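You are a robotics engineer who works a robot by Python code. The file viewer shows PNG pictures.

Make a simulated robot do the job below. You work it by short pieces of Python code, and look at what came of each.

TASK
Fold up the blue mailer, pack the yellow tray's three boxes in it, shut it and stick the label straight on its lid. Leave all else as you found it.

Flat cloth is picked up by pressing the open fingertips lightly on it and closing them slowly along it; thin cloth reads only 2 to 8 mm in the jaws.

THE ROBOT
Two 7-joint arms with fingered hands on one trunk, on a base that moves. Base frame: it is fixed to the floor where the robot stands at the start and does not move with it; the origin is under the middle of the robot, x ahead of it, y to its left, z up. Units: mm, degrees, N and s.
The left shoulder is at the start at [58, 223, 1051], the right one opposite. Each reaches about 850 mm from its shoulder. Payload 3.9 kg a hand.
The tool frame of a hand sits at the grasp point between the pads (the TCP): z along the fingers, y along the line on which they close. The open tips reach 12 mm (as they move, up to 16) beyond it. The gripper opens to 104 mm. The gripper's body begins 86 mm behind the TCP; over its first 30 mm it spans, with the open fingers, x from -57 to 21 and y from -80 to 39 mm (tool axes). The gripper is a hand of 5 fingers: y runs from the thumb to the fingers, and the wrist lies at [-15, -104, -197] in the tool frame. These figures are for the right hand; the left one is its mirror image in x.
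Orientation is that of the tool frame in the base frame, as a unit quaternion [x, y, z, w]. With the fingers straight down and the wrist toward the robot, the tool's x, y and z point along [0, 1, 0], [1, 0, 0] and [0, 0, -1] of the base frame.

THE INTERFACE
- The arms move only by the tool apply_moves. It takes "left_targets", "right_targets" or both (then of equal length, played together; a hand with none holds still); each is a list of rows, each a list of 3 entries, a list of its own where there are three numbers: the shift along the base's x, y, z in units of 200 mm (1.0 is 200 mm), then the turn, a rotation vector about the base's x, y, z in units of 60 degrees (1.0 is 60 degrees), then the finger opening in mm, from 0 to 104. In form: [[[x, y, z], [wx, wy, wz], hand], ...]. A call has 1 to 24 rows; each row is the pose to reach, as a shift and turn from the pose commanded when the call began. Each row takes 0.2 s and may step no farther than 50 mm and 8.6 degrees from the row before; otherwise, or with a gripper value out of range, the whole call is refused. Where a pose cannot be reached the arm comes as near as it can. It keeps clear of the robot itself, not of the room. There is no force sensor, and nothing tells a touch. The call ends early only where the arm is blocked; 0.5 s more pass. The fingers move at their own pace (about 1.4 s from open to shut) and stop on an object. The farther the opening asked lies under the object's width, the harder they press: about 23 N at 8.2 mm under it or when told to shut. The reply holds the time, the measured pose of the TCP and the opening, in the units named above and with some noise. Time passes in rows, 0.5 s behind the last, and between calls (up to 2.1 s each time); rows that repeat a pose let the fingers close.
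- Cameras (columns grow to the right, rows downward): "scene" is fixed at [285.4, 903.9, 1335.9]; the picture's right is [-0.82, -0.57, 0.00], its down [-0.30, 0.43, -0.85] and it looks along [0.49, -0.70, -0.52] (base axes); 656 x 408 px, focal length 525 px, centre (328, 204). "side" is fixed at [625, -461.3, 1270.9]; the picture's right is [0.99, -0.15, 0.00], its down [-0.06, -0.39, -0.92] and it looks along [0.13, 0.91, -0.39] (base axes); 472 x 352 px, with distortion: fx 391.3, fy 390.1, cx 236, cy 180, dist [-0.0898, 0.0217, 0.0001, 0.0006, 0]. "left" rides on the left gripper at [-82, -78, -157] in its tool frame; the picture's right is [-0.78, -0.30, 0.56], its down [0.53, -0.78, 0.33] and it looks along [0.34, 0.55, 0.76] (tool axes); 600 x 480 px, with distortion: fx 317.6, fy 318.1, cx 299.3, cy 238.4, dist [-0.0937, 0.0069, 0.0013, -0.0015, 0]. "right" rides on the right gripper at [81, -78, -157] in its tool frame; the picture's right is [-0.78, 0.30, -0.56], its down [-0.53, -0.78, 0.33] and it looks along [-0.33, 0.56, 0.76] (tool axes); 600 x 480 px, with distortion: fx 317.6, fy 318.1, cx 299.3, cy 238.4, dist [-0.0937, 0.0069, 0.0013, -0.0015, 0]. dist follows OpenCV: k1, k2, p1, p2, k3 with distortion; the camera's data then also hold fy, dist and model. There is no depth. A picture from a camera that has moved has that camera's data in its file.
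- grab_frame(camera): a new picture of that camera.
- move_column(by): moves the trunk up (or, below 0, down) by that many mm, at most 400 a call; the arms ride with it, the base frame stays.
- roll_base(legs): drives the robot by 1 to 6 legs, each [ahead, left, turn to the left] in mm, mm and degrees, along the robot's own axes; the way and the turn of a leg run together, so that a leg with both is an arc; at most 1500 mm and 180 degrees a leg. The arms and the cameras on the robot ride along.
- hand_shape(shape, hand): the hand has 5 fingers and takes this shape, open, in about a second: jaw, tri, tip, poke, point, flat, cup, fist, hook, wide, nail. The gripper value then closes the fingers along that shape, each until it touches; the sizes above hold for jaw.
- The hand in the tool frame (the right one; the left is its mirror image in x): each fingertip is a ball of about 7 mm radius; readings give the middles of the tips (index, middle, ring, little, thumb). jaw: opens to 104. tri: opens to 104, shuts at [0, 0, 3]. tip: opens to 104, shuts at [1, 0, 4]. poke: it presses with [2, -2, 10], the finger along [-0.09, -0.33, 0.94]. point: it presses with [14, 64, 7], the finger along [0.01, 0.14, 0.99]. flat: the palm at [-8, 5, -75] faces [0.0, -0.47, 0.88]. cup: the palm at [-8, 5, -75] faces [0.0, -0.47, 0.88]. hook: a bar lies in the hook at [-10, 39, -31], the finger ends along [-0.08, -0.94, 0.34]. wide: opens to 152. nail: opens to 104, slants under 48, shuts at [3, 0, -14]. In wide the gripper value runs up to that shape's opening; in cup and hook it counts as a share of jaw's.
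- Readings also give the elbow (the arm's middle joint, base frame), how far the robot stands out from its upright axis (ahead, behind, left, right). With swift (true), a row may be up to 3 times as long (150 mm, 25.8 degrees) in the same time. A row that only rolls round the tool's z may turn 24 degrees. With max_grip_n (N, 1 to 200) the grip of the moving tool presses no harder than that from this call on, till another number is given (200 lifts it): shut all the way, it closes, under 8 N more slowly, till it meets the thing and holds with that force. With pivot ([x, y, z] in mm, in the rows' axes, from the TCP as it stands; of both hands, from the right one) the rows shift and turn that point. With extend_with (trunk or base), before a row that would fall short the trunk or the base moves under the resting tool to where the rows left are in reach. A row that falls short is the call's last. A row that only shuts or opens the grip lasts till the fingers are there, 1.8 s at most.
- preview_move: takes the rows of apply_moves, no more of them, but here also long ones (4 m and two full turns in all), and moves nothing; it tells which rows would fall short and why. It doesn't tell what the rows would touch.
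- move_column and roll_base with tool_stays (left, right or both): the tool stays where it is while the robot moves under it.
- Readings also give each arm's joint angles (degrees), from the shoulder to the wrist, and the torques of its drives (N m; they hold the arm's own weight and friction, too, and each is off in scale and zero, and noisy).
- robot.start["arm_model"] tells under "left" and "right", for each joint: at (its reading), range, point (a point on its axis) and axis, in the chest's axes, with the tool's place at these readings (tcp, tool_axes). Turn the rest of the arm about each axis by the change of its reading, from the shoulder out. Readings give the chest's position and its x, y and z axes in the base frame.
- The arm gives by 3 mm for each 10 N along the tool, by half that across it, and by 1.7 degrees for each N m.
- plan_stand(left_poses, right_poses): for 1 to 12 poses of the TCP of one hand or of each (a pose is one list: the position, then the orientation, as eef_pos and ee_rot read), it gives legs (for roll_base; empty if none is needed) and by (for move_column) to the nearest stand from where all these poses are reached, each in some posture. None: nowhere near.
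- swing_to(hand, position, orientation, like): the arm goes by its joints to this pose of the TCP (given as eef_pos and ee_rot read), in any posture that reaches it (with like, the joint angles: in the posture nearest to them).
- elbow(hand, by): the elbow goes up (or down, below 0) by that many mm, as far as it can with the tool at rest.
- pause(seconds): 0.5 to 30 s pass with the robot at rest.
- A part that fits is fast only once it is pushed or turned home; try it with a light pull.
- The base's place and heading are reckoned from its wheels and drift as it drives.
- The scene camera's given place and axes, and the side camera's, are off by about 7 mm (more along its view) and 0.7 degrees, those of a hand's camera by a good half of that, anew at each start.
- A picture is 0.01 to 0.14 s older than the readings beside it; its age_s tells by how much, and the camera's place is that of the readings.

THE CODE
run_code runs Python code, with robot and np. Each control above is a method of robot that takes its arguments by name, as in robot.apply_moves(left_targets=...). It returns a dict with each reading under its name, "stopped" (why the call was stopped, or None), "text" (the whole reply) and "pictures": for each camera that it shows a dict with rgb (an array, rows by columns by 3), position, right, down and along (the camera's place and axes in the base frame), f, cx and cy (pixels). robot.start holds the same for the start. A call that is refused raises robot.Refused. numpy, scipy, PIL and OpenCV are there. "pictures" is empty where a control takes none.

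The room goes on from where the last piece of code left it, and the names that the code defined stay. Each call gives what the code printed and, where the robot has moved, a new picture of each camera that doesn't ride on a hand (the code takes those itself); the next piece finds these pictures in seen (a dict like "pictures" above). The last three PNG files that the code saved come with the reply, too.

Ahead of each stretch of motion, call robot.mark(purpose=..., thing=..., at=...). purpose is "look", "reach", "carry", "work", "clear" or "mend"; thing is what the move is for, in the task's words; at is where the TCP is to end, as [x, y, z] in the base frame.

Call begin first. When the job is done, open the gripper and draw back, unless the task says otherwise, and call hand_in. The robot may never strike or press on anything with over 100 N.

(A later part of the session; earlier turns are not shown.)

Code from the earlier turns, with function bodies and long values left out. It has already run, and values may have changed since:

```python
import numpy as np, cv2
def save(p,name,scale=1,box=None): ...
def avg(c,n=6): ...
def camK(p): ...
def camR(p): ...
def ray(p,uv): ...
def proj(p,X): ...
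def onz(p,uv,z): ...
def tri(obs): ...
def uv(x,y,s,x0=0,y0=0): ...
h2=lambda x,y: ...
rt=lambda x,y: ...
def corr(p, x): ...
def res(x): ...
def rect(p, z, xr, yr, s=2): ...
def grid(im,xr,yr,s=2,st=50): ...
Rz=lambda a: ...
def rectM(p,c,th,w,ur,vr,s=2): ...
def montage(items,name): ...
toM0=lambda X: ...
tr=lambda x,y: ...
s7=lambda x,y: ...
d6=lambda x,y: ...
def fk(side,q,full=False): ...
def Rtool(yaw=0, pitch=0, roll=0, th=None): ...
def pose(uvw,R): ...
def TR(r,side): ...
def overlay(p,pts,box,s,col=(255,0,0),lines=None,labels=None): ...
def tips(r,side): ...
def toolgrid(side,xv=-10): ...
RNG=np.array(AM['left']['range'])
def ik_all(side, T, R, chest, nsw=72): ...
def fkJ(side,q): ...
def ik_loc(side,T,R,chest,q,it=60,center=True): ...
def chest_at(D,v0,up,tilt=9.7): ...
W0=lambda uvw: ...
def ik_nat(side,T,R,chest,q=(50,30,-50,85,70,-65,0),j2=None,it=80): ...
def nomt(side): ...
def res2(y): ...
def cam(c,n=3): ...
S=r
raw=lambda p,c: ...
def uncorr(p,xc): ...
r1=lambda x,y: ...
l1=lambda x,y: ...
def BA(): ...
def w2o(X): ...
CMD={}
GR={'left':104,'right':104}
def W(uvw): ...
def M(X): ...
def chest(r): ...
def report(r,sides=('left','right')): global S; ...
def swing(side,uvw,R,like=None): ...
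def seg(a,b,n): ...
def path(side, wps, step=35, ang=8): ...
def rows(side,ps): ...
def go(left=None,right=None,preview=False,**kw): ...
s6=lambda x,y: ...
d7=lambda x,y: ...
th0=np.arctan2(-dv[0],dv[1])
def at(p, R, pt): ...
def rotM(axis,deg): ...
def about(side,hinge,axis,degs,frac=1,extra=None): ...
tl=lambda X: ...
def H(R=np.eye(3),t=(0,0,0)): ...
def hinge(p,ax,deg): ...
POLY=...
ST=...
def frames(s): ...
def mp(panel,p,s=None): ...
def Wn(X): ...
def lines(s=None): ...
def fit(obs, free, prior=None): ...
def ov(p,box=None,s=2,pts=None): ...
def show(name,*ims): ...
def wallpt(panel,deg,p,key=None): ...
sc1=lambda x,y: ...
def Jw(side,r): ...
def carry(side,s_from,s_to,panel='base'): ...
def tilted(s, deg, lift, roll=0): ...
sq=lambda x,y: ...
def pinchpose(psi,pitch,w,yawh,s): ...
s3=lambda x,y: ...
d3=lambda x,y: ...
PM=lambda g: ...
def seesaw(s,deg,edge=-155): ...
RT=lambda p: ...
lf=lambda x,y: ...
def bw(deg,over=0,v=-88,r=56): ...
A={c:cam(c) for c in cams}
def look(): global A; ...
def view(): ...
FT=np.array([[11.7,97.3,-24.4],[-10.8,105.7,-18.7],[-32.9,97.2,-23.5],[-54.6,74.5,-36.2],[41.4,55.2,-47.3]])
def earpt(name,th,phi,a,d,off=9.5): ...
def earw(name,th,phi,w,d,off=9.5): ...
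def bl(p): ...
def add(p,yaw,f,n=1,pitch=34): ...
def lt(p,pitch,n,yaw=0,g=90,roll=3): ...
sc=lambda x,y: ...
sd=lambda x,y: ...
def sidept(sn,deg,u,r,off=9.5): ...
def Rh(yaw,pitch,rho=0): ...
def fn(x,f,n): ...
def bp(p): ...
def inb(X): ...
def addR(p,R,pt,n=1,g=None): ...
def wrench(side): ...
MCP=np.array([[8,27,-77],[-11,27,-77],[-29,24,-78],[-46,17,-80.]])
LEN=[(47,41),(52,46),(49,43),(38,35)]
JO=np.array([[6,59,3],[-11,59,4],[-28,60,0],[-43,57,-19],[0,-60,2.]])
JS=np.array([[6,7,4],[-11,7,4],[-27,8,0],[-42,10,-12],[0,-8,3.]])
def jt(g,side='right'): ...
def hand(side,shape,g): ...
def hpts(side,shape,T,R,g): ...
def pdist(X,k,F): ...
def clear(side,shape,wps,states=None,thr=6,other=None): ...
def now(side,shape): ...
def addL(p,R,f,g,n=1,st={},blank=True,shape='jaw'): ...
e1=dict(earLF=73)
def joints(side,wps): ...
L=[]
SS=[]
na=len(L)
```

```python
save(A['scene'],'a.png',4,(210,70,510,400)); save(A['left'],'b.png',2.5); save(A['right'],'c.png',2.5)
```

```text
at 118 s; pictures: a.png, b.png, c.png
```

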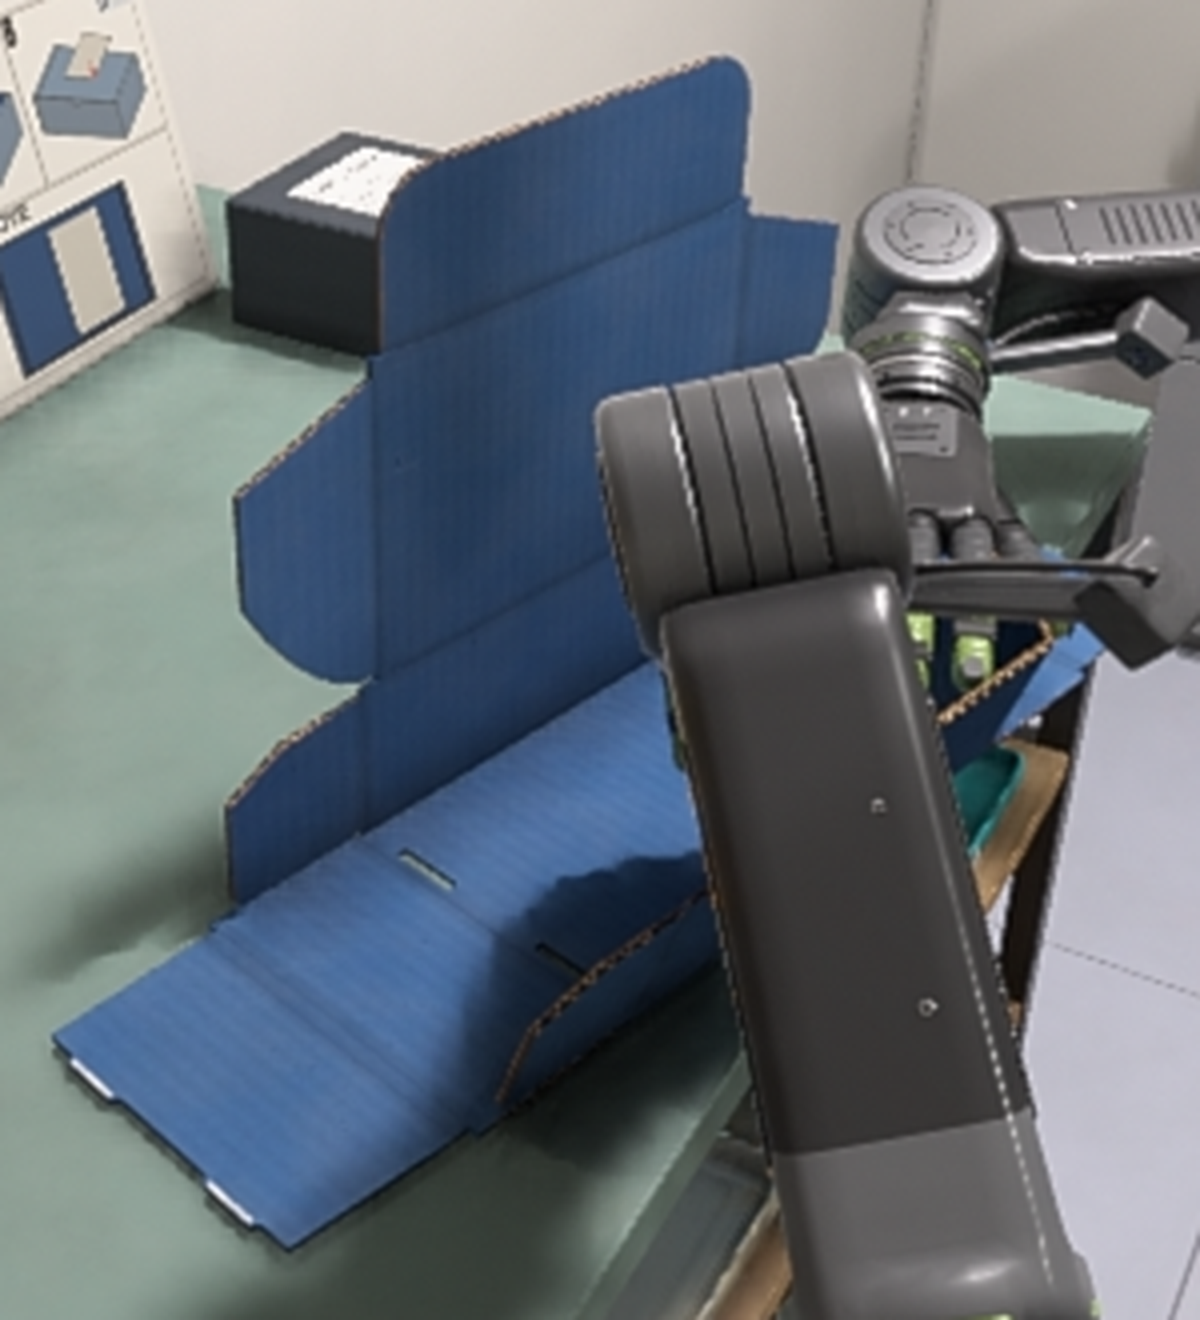

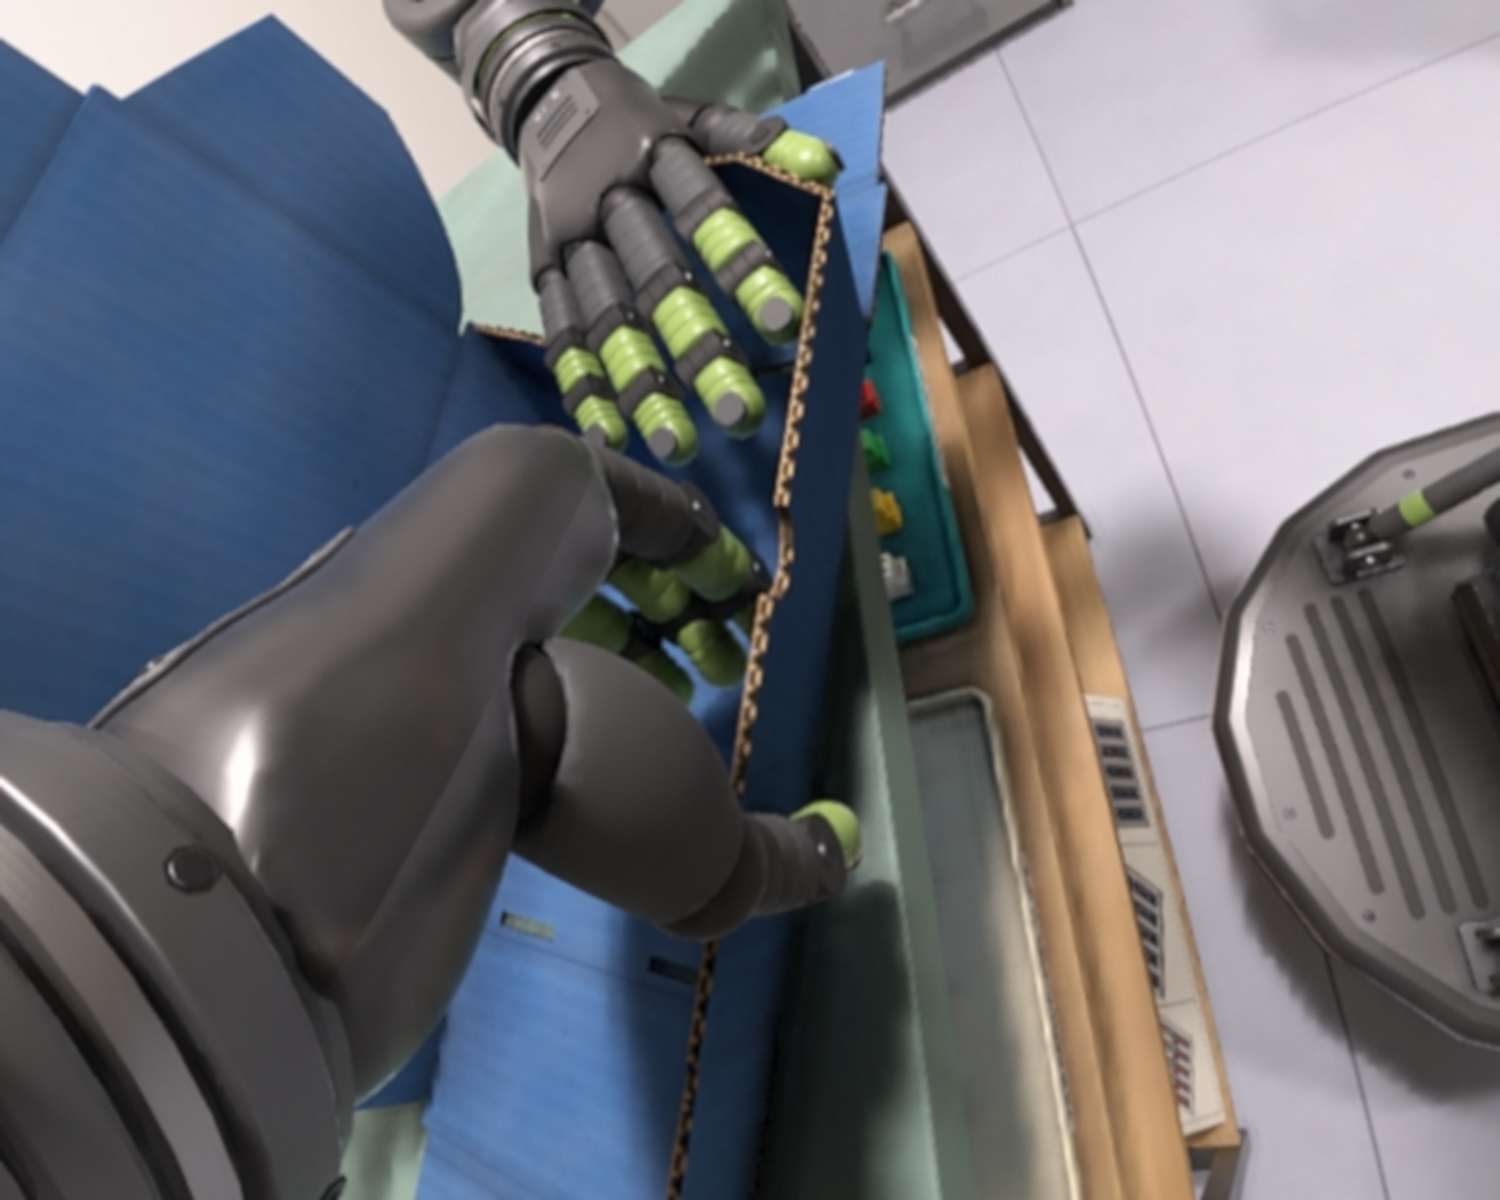

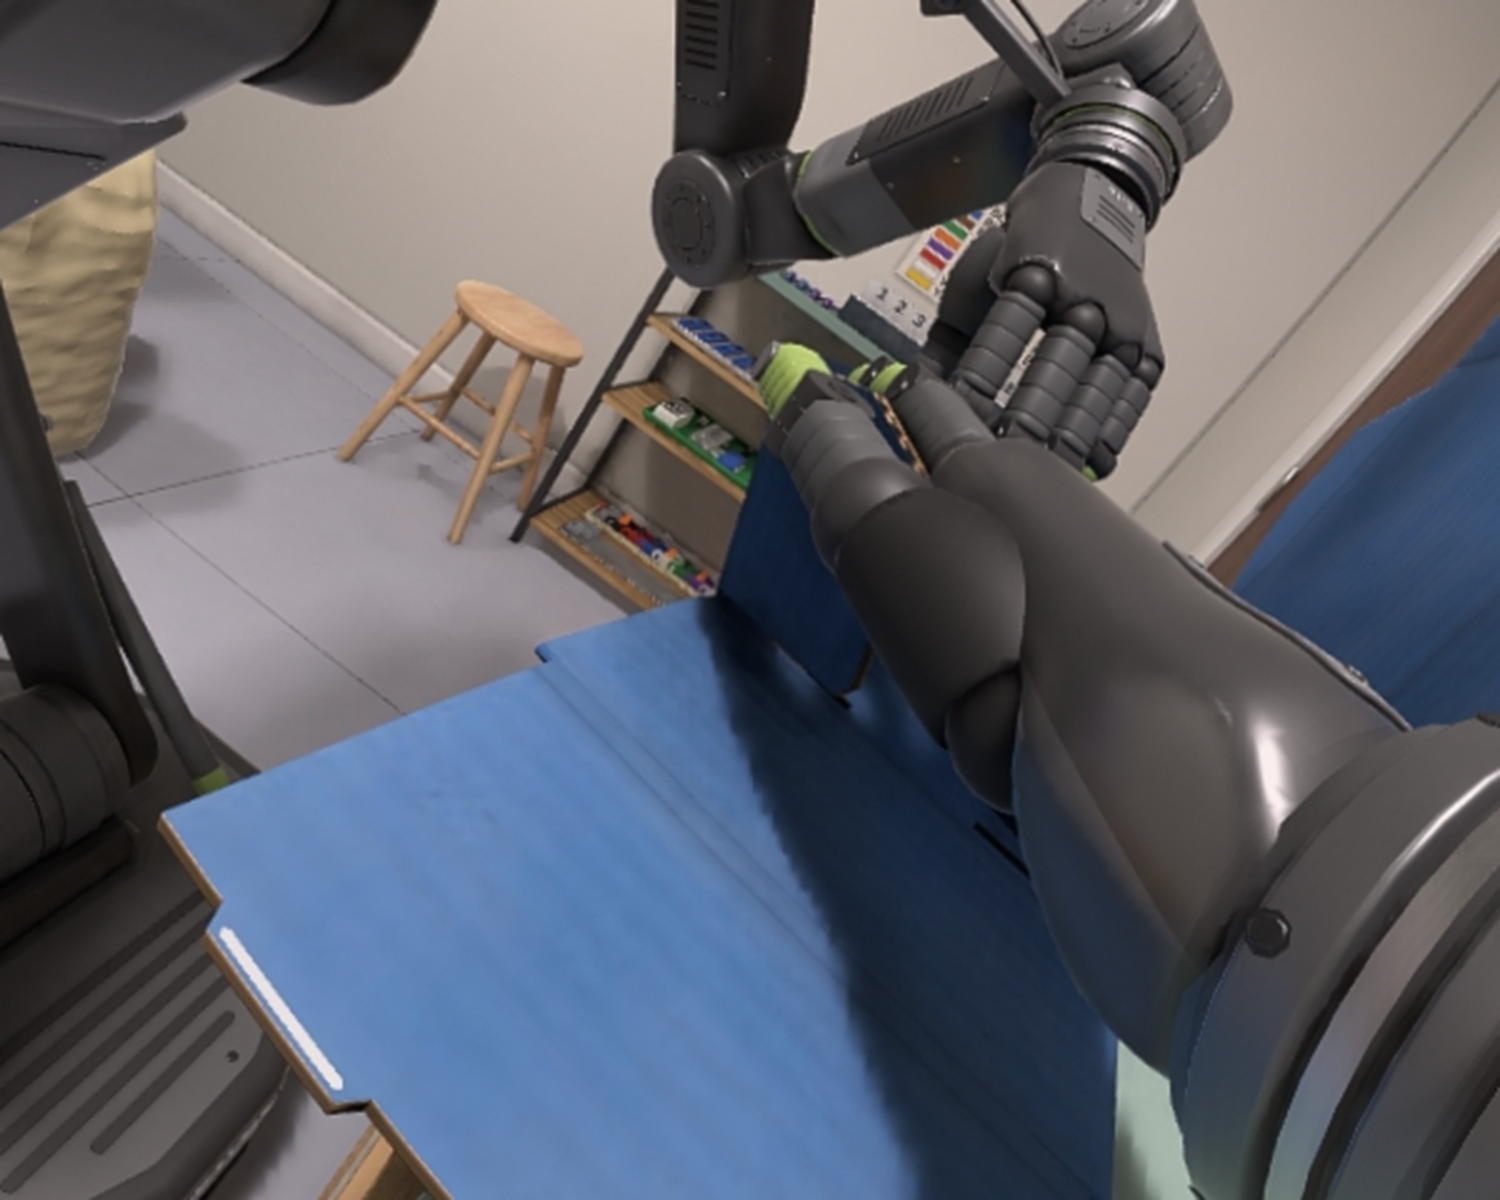

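```python
P=A['scene'];Rc=A['right'];Lc=A['left']
sc=lambda x,y:np.array(uv(x,y,4,210,70))
obs=[(P,sc(362,832),'base',(68,105.7)),(P,sc(428,871),'base',(35,101.7)),(P,sc(54,1037),'base',(60,248)),(P,sc(290,1247),'base',(-60,248)),(P,sc(213,926),'base',(68,176)),(P,sc(480,1136),'base',(-68,176)),
(Rc,lf(162,814),'base',(-60,-248)),(Rc,lf(536,650),'base',(-68,-176)),(Rc,lf(718,594),'base',(-68,-106)),(Lc,lf(527,926),'base',(35,101.7)),(Lc,lf(883,61),'base',(-60,-248)),
(P,sc(374,680),'back',(135.5,97)),(Lc,lf(463,330),'back',(135.5,-97)),(P,sc(371,357),'lid',(264,96)),(P,sc(747,199),'lid',(264,-96)),(Lc,lf(94,86),'lid',(264,-96)),
(Lc,lf(828,192),'front',(-134,-104.5)),(Lc,lf(781,503),'front',(-134,-11)),(Lc,lf(768,598),'front',(-134,11)),(P,sc(530,1030),'earLF',(-116.5,166.7)),(Rc,lf(840,698),'earRF',(-73,-166.7))]
ST.update(yaw=-16,u=-90,earLF=0,back=90,front=90)
fit(obs,['u','v','yaw','back','lid','front','earLF','earRF','tilt','roll','w'])
view()
X=now('right','flat'); F=frames(ST)
for ph in(70,80,90,100,110):
    F=frames(dict(ST,earRB=ph)); d=pdist(X[0],'earRB',F)-X[1]; print(ph,d.min().round(1),X[2][d.argmin()],inb(X[0][d.argmin()]).round())
d=pdist(X[0],'earRF',F)-X[1]
for nm in np.unique(X[2]): print(nm,d[X[2]==nm].min().round(1),end='; ')
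print(inb(M(tips(S,'right'))).round(), inb(M(tips(S,'left'))).round())
```

```text
{'u': -81.9, 'v': 11.2, 'yaw': -15.9, 'back': 91.6, 'lid': -1.5, 'front': 73.8, 'earLF': 2.1, 'earRF': 53.2, 'tilt': 0.4, 'roll': -0.2, 'w': -0.2} res [[-0.3, -0.1], [0.3, -0.5], [0.6, 0.1], [-0.3, 0.8], [-0.1, -1.1], [0.1, -0.4], [0.9, 1.0], [1.1, -2.0], [-2.3, 0.3], [0.6, -1.6], [2.4, -0.9], [0.8, -0.4], [0.2, 1.7], [-0.2, 0.4], [-0.1, -0.6], [-0.1, -0.3], [1.3, -0.9], [-0.1, 0.9], [-0.8, -0.5], [-0.2, 0.2], [-0.0, 0.2]]
70 -13.5 palm [[  28. -121.   57.]]
80 -8.4 l1 [[  24. -115.   57.]]
90 -8.6 l1 [[  19. -104.   56.]]
100 -7.8 l1 [[ 16. -98.  55.]]
110 -5.0 l1 [[ 10. -87.  54.]]
cam 125.6; i1 1.0; i2 14.2; l1 51.3; l2 61.7; m1 18.8; m2 34.7; palm -1.3; r1 35.5; r2 50.6; t1 -1.8; t2 -0.4; wrist 81.7; [[ -78.  -68.   62.]
 [ -65.  -46.   56.]
 [ -42.  -41.   55.]
 [ -10.  -50.   51.]
 [ -76. -122.   59.]] [[-70.   7.  33.]
 [-56.  16.  33.]
 [-42.  24.  36.]
 [-28.  31.  49.]
 [-95.  57.  35.]]
at 118 s; pictures: a.png, b.png
```

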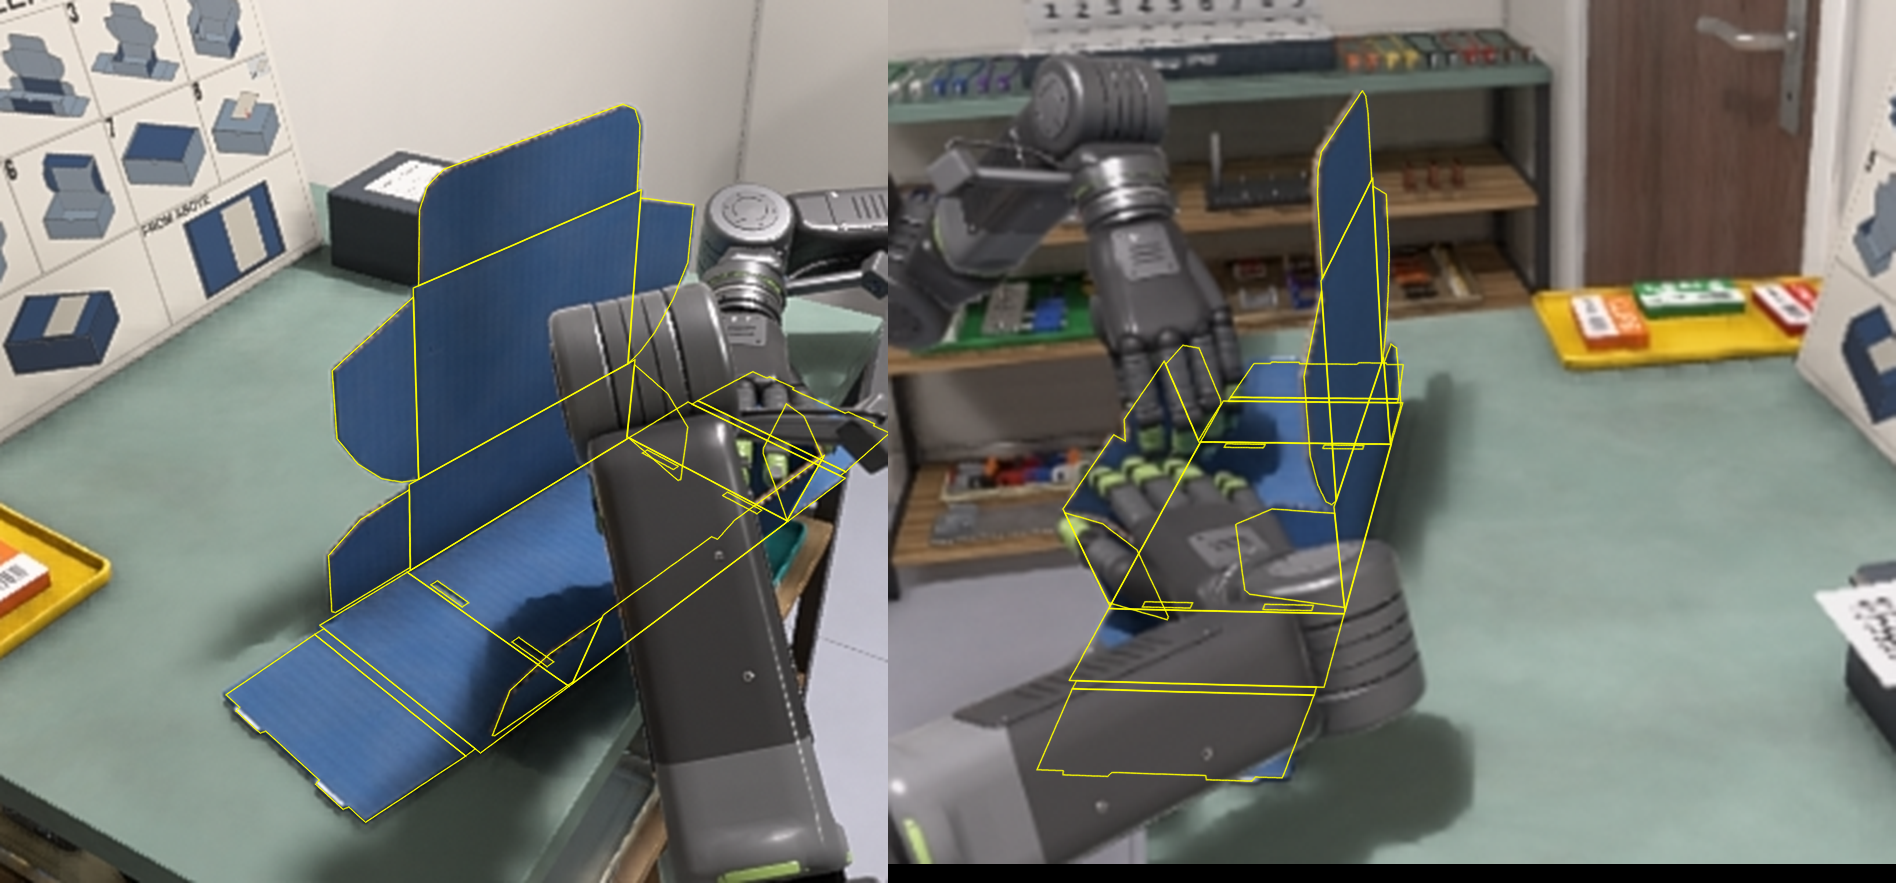

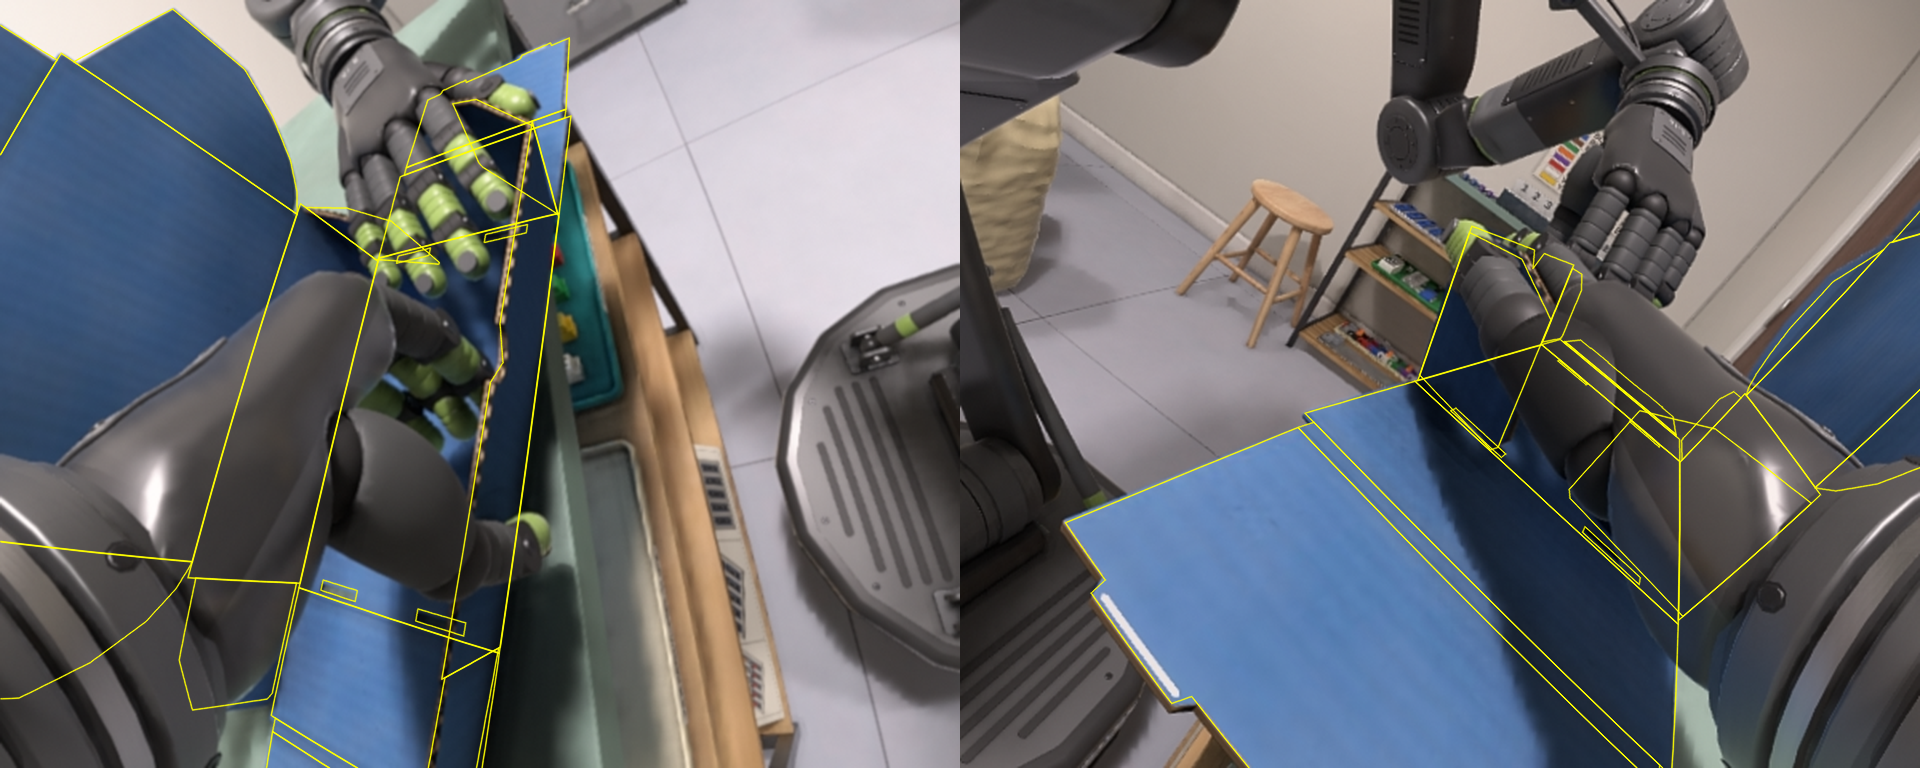

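```python
for _ in range(3): r=robot.pause(seconds=30)
report(r); wrench('right'); look()
```

```text
left tcp [-148.24   65.14   37.01] err [ 0.24  0.13 -0.61] 0.1deg g 40.1 q [ 23.  24. -29. 126.  54. -92. -20.] tq [10.63, 1.2, 3.37, 4.54, 0.47, 0.79, -0.21]
   tips [[-146.6, 37.5, 33.0], [-130.0, 42.0, 32.9], [-114.7, 46.0, 35.8], [-100.0, 48.6, 48.6], [-155.9, 92.2, 34.2]]
right tcp [-148.26  -95.94  -15.59] err [1.19 0.28 0.06] 0.2deg g 0.3 q [ 31.  40. -45.  90. 117. -77. -83.] tq [11.47, 5.98, 4.61, 5.33, 1.06, 0.19, 0.18]
   tips [[-173.5, -31.2, 59.0], [-155.7, -14.4, 54.8], [-131.6, -16.7, 53.5], [-103.7, -33.7, 51.0], [-186.6, -83.6, 57.6]]
right rot [ 0.03 -0.2  -0.1 ] M [ 0.02 -0.12 -0.06] F [ 7.8  2.2 -0.2]
at 208 s; pictures: scene, side, a.png, b.png
```

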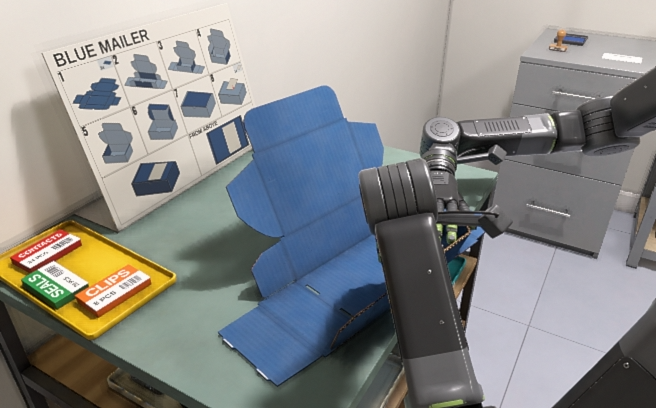

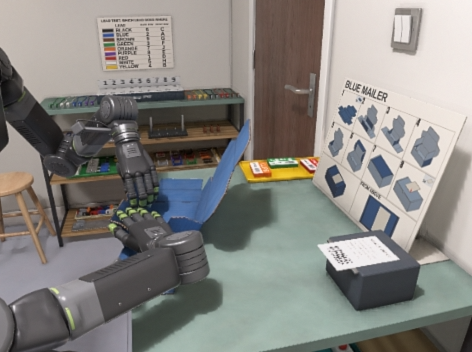

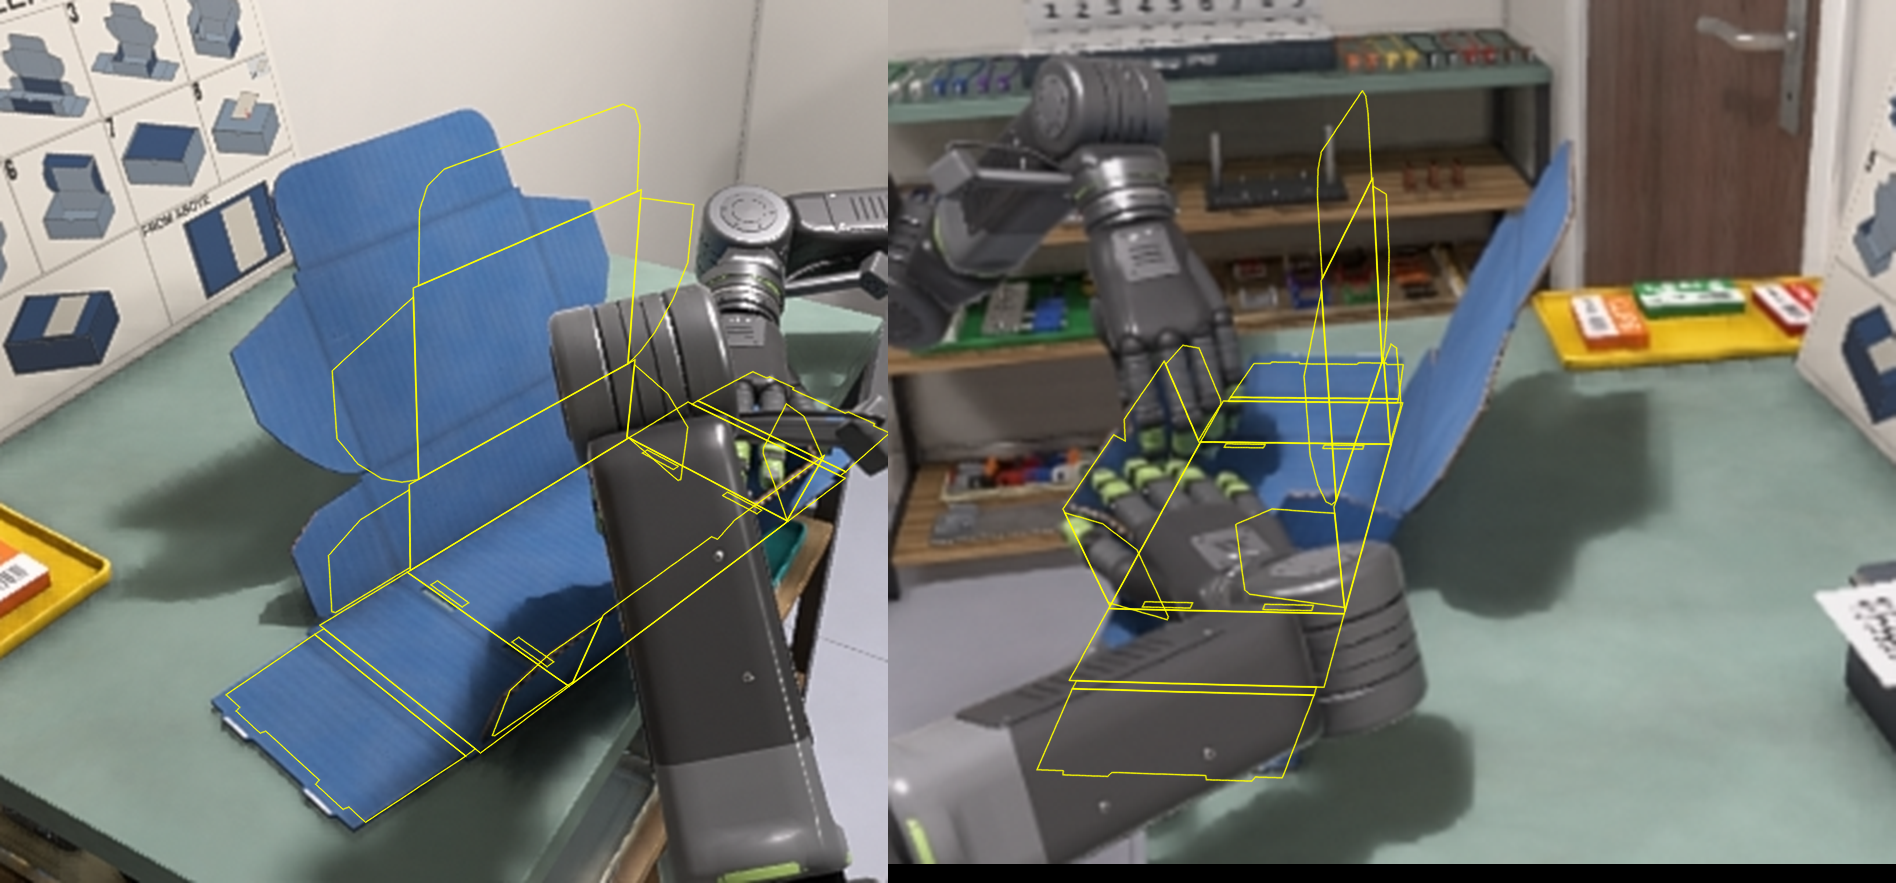

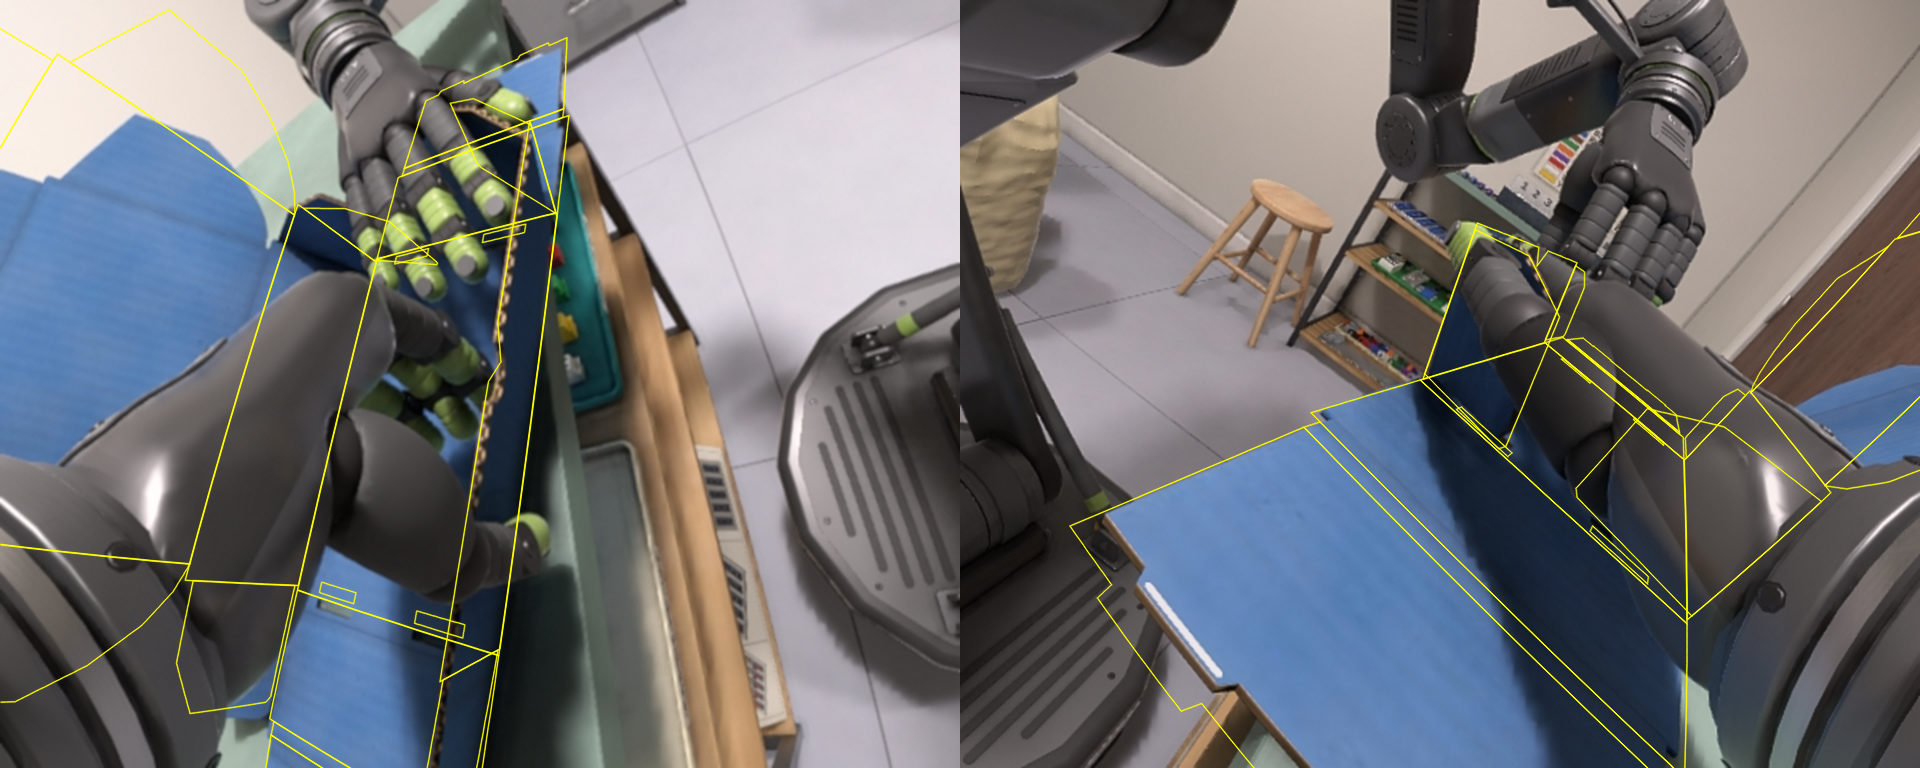

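```python
save(A['scene'],'a.png',4,(210,70,510,400)); save(A['left'],'b.png',2.5); save(A['right'],'c.png',2.5)
```

```text
at 208 s; pictures: a.png, b.png, c.png
```

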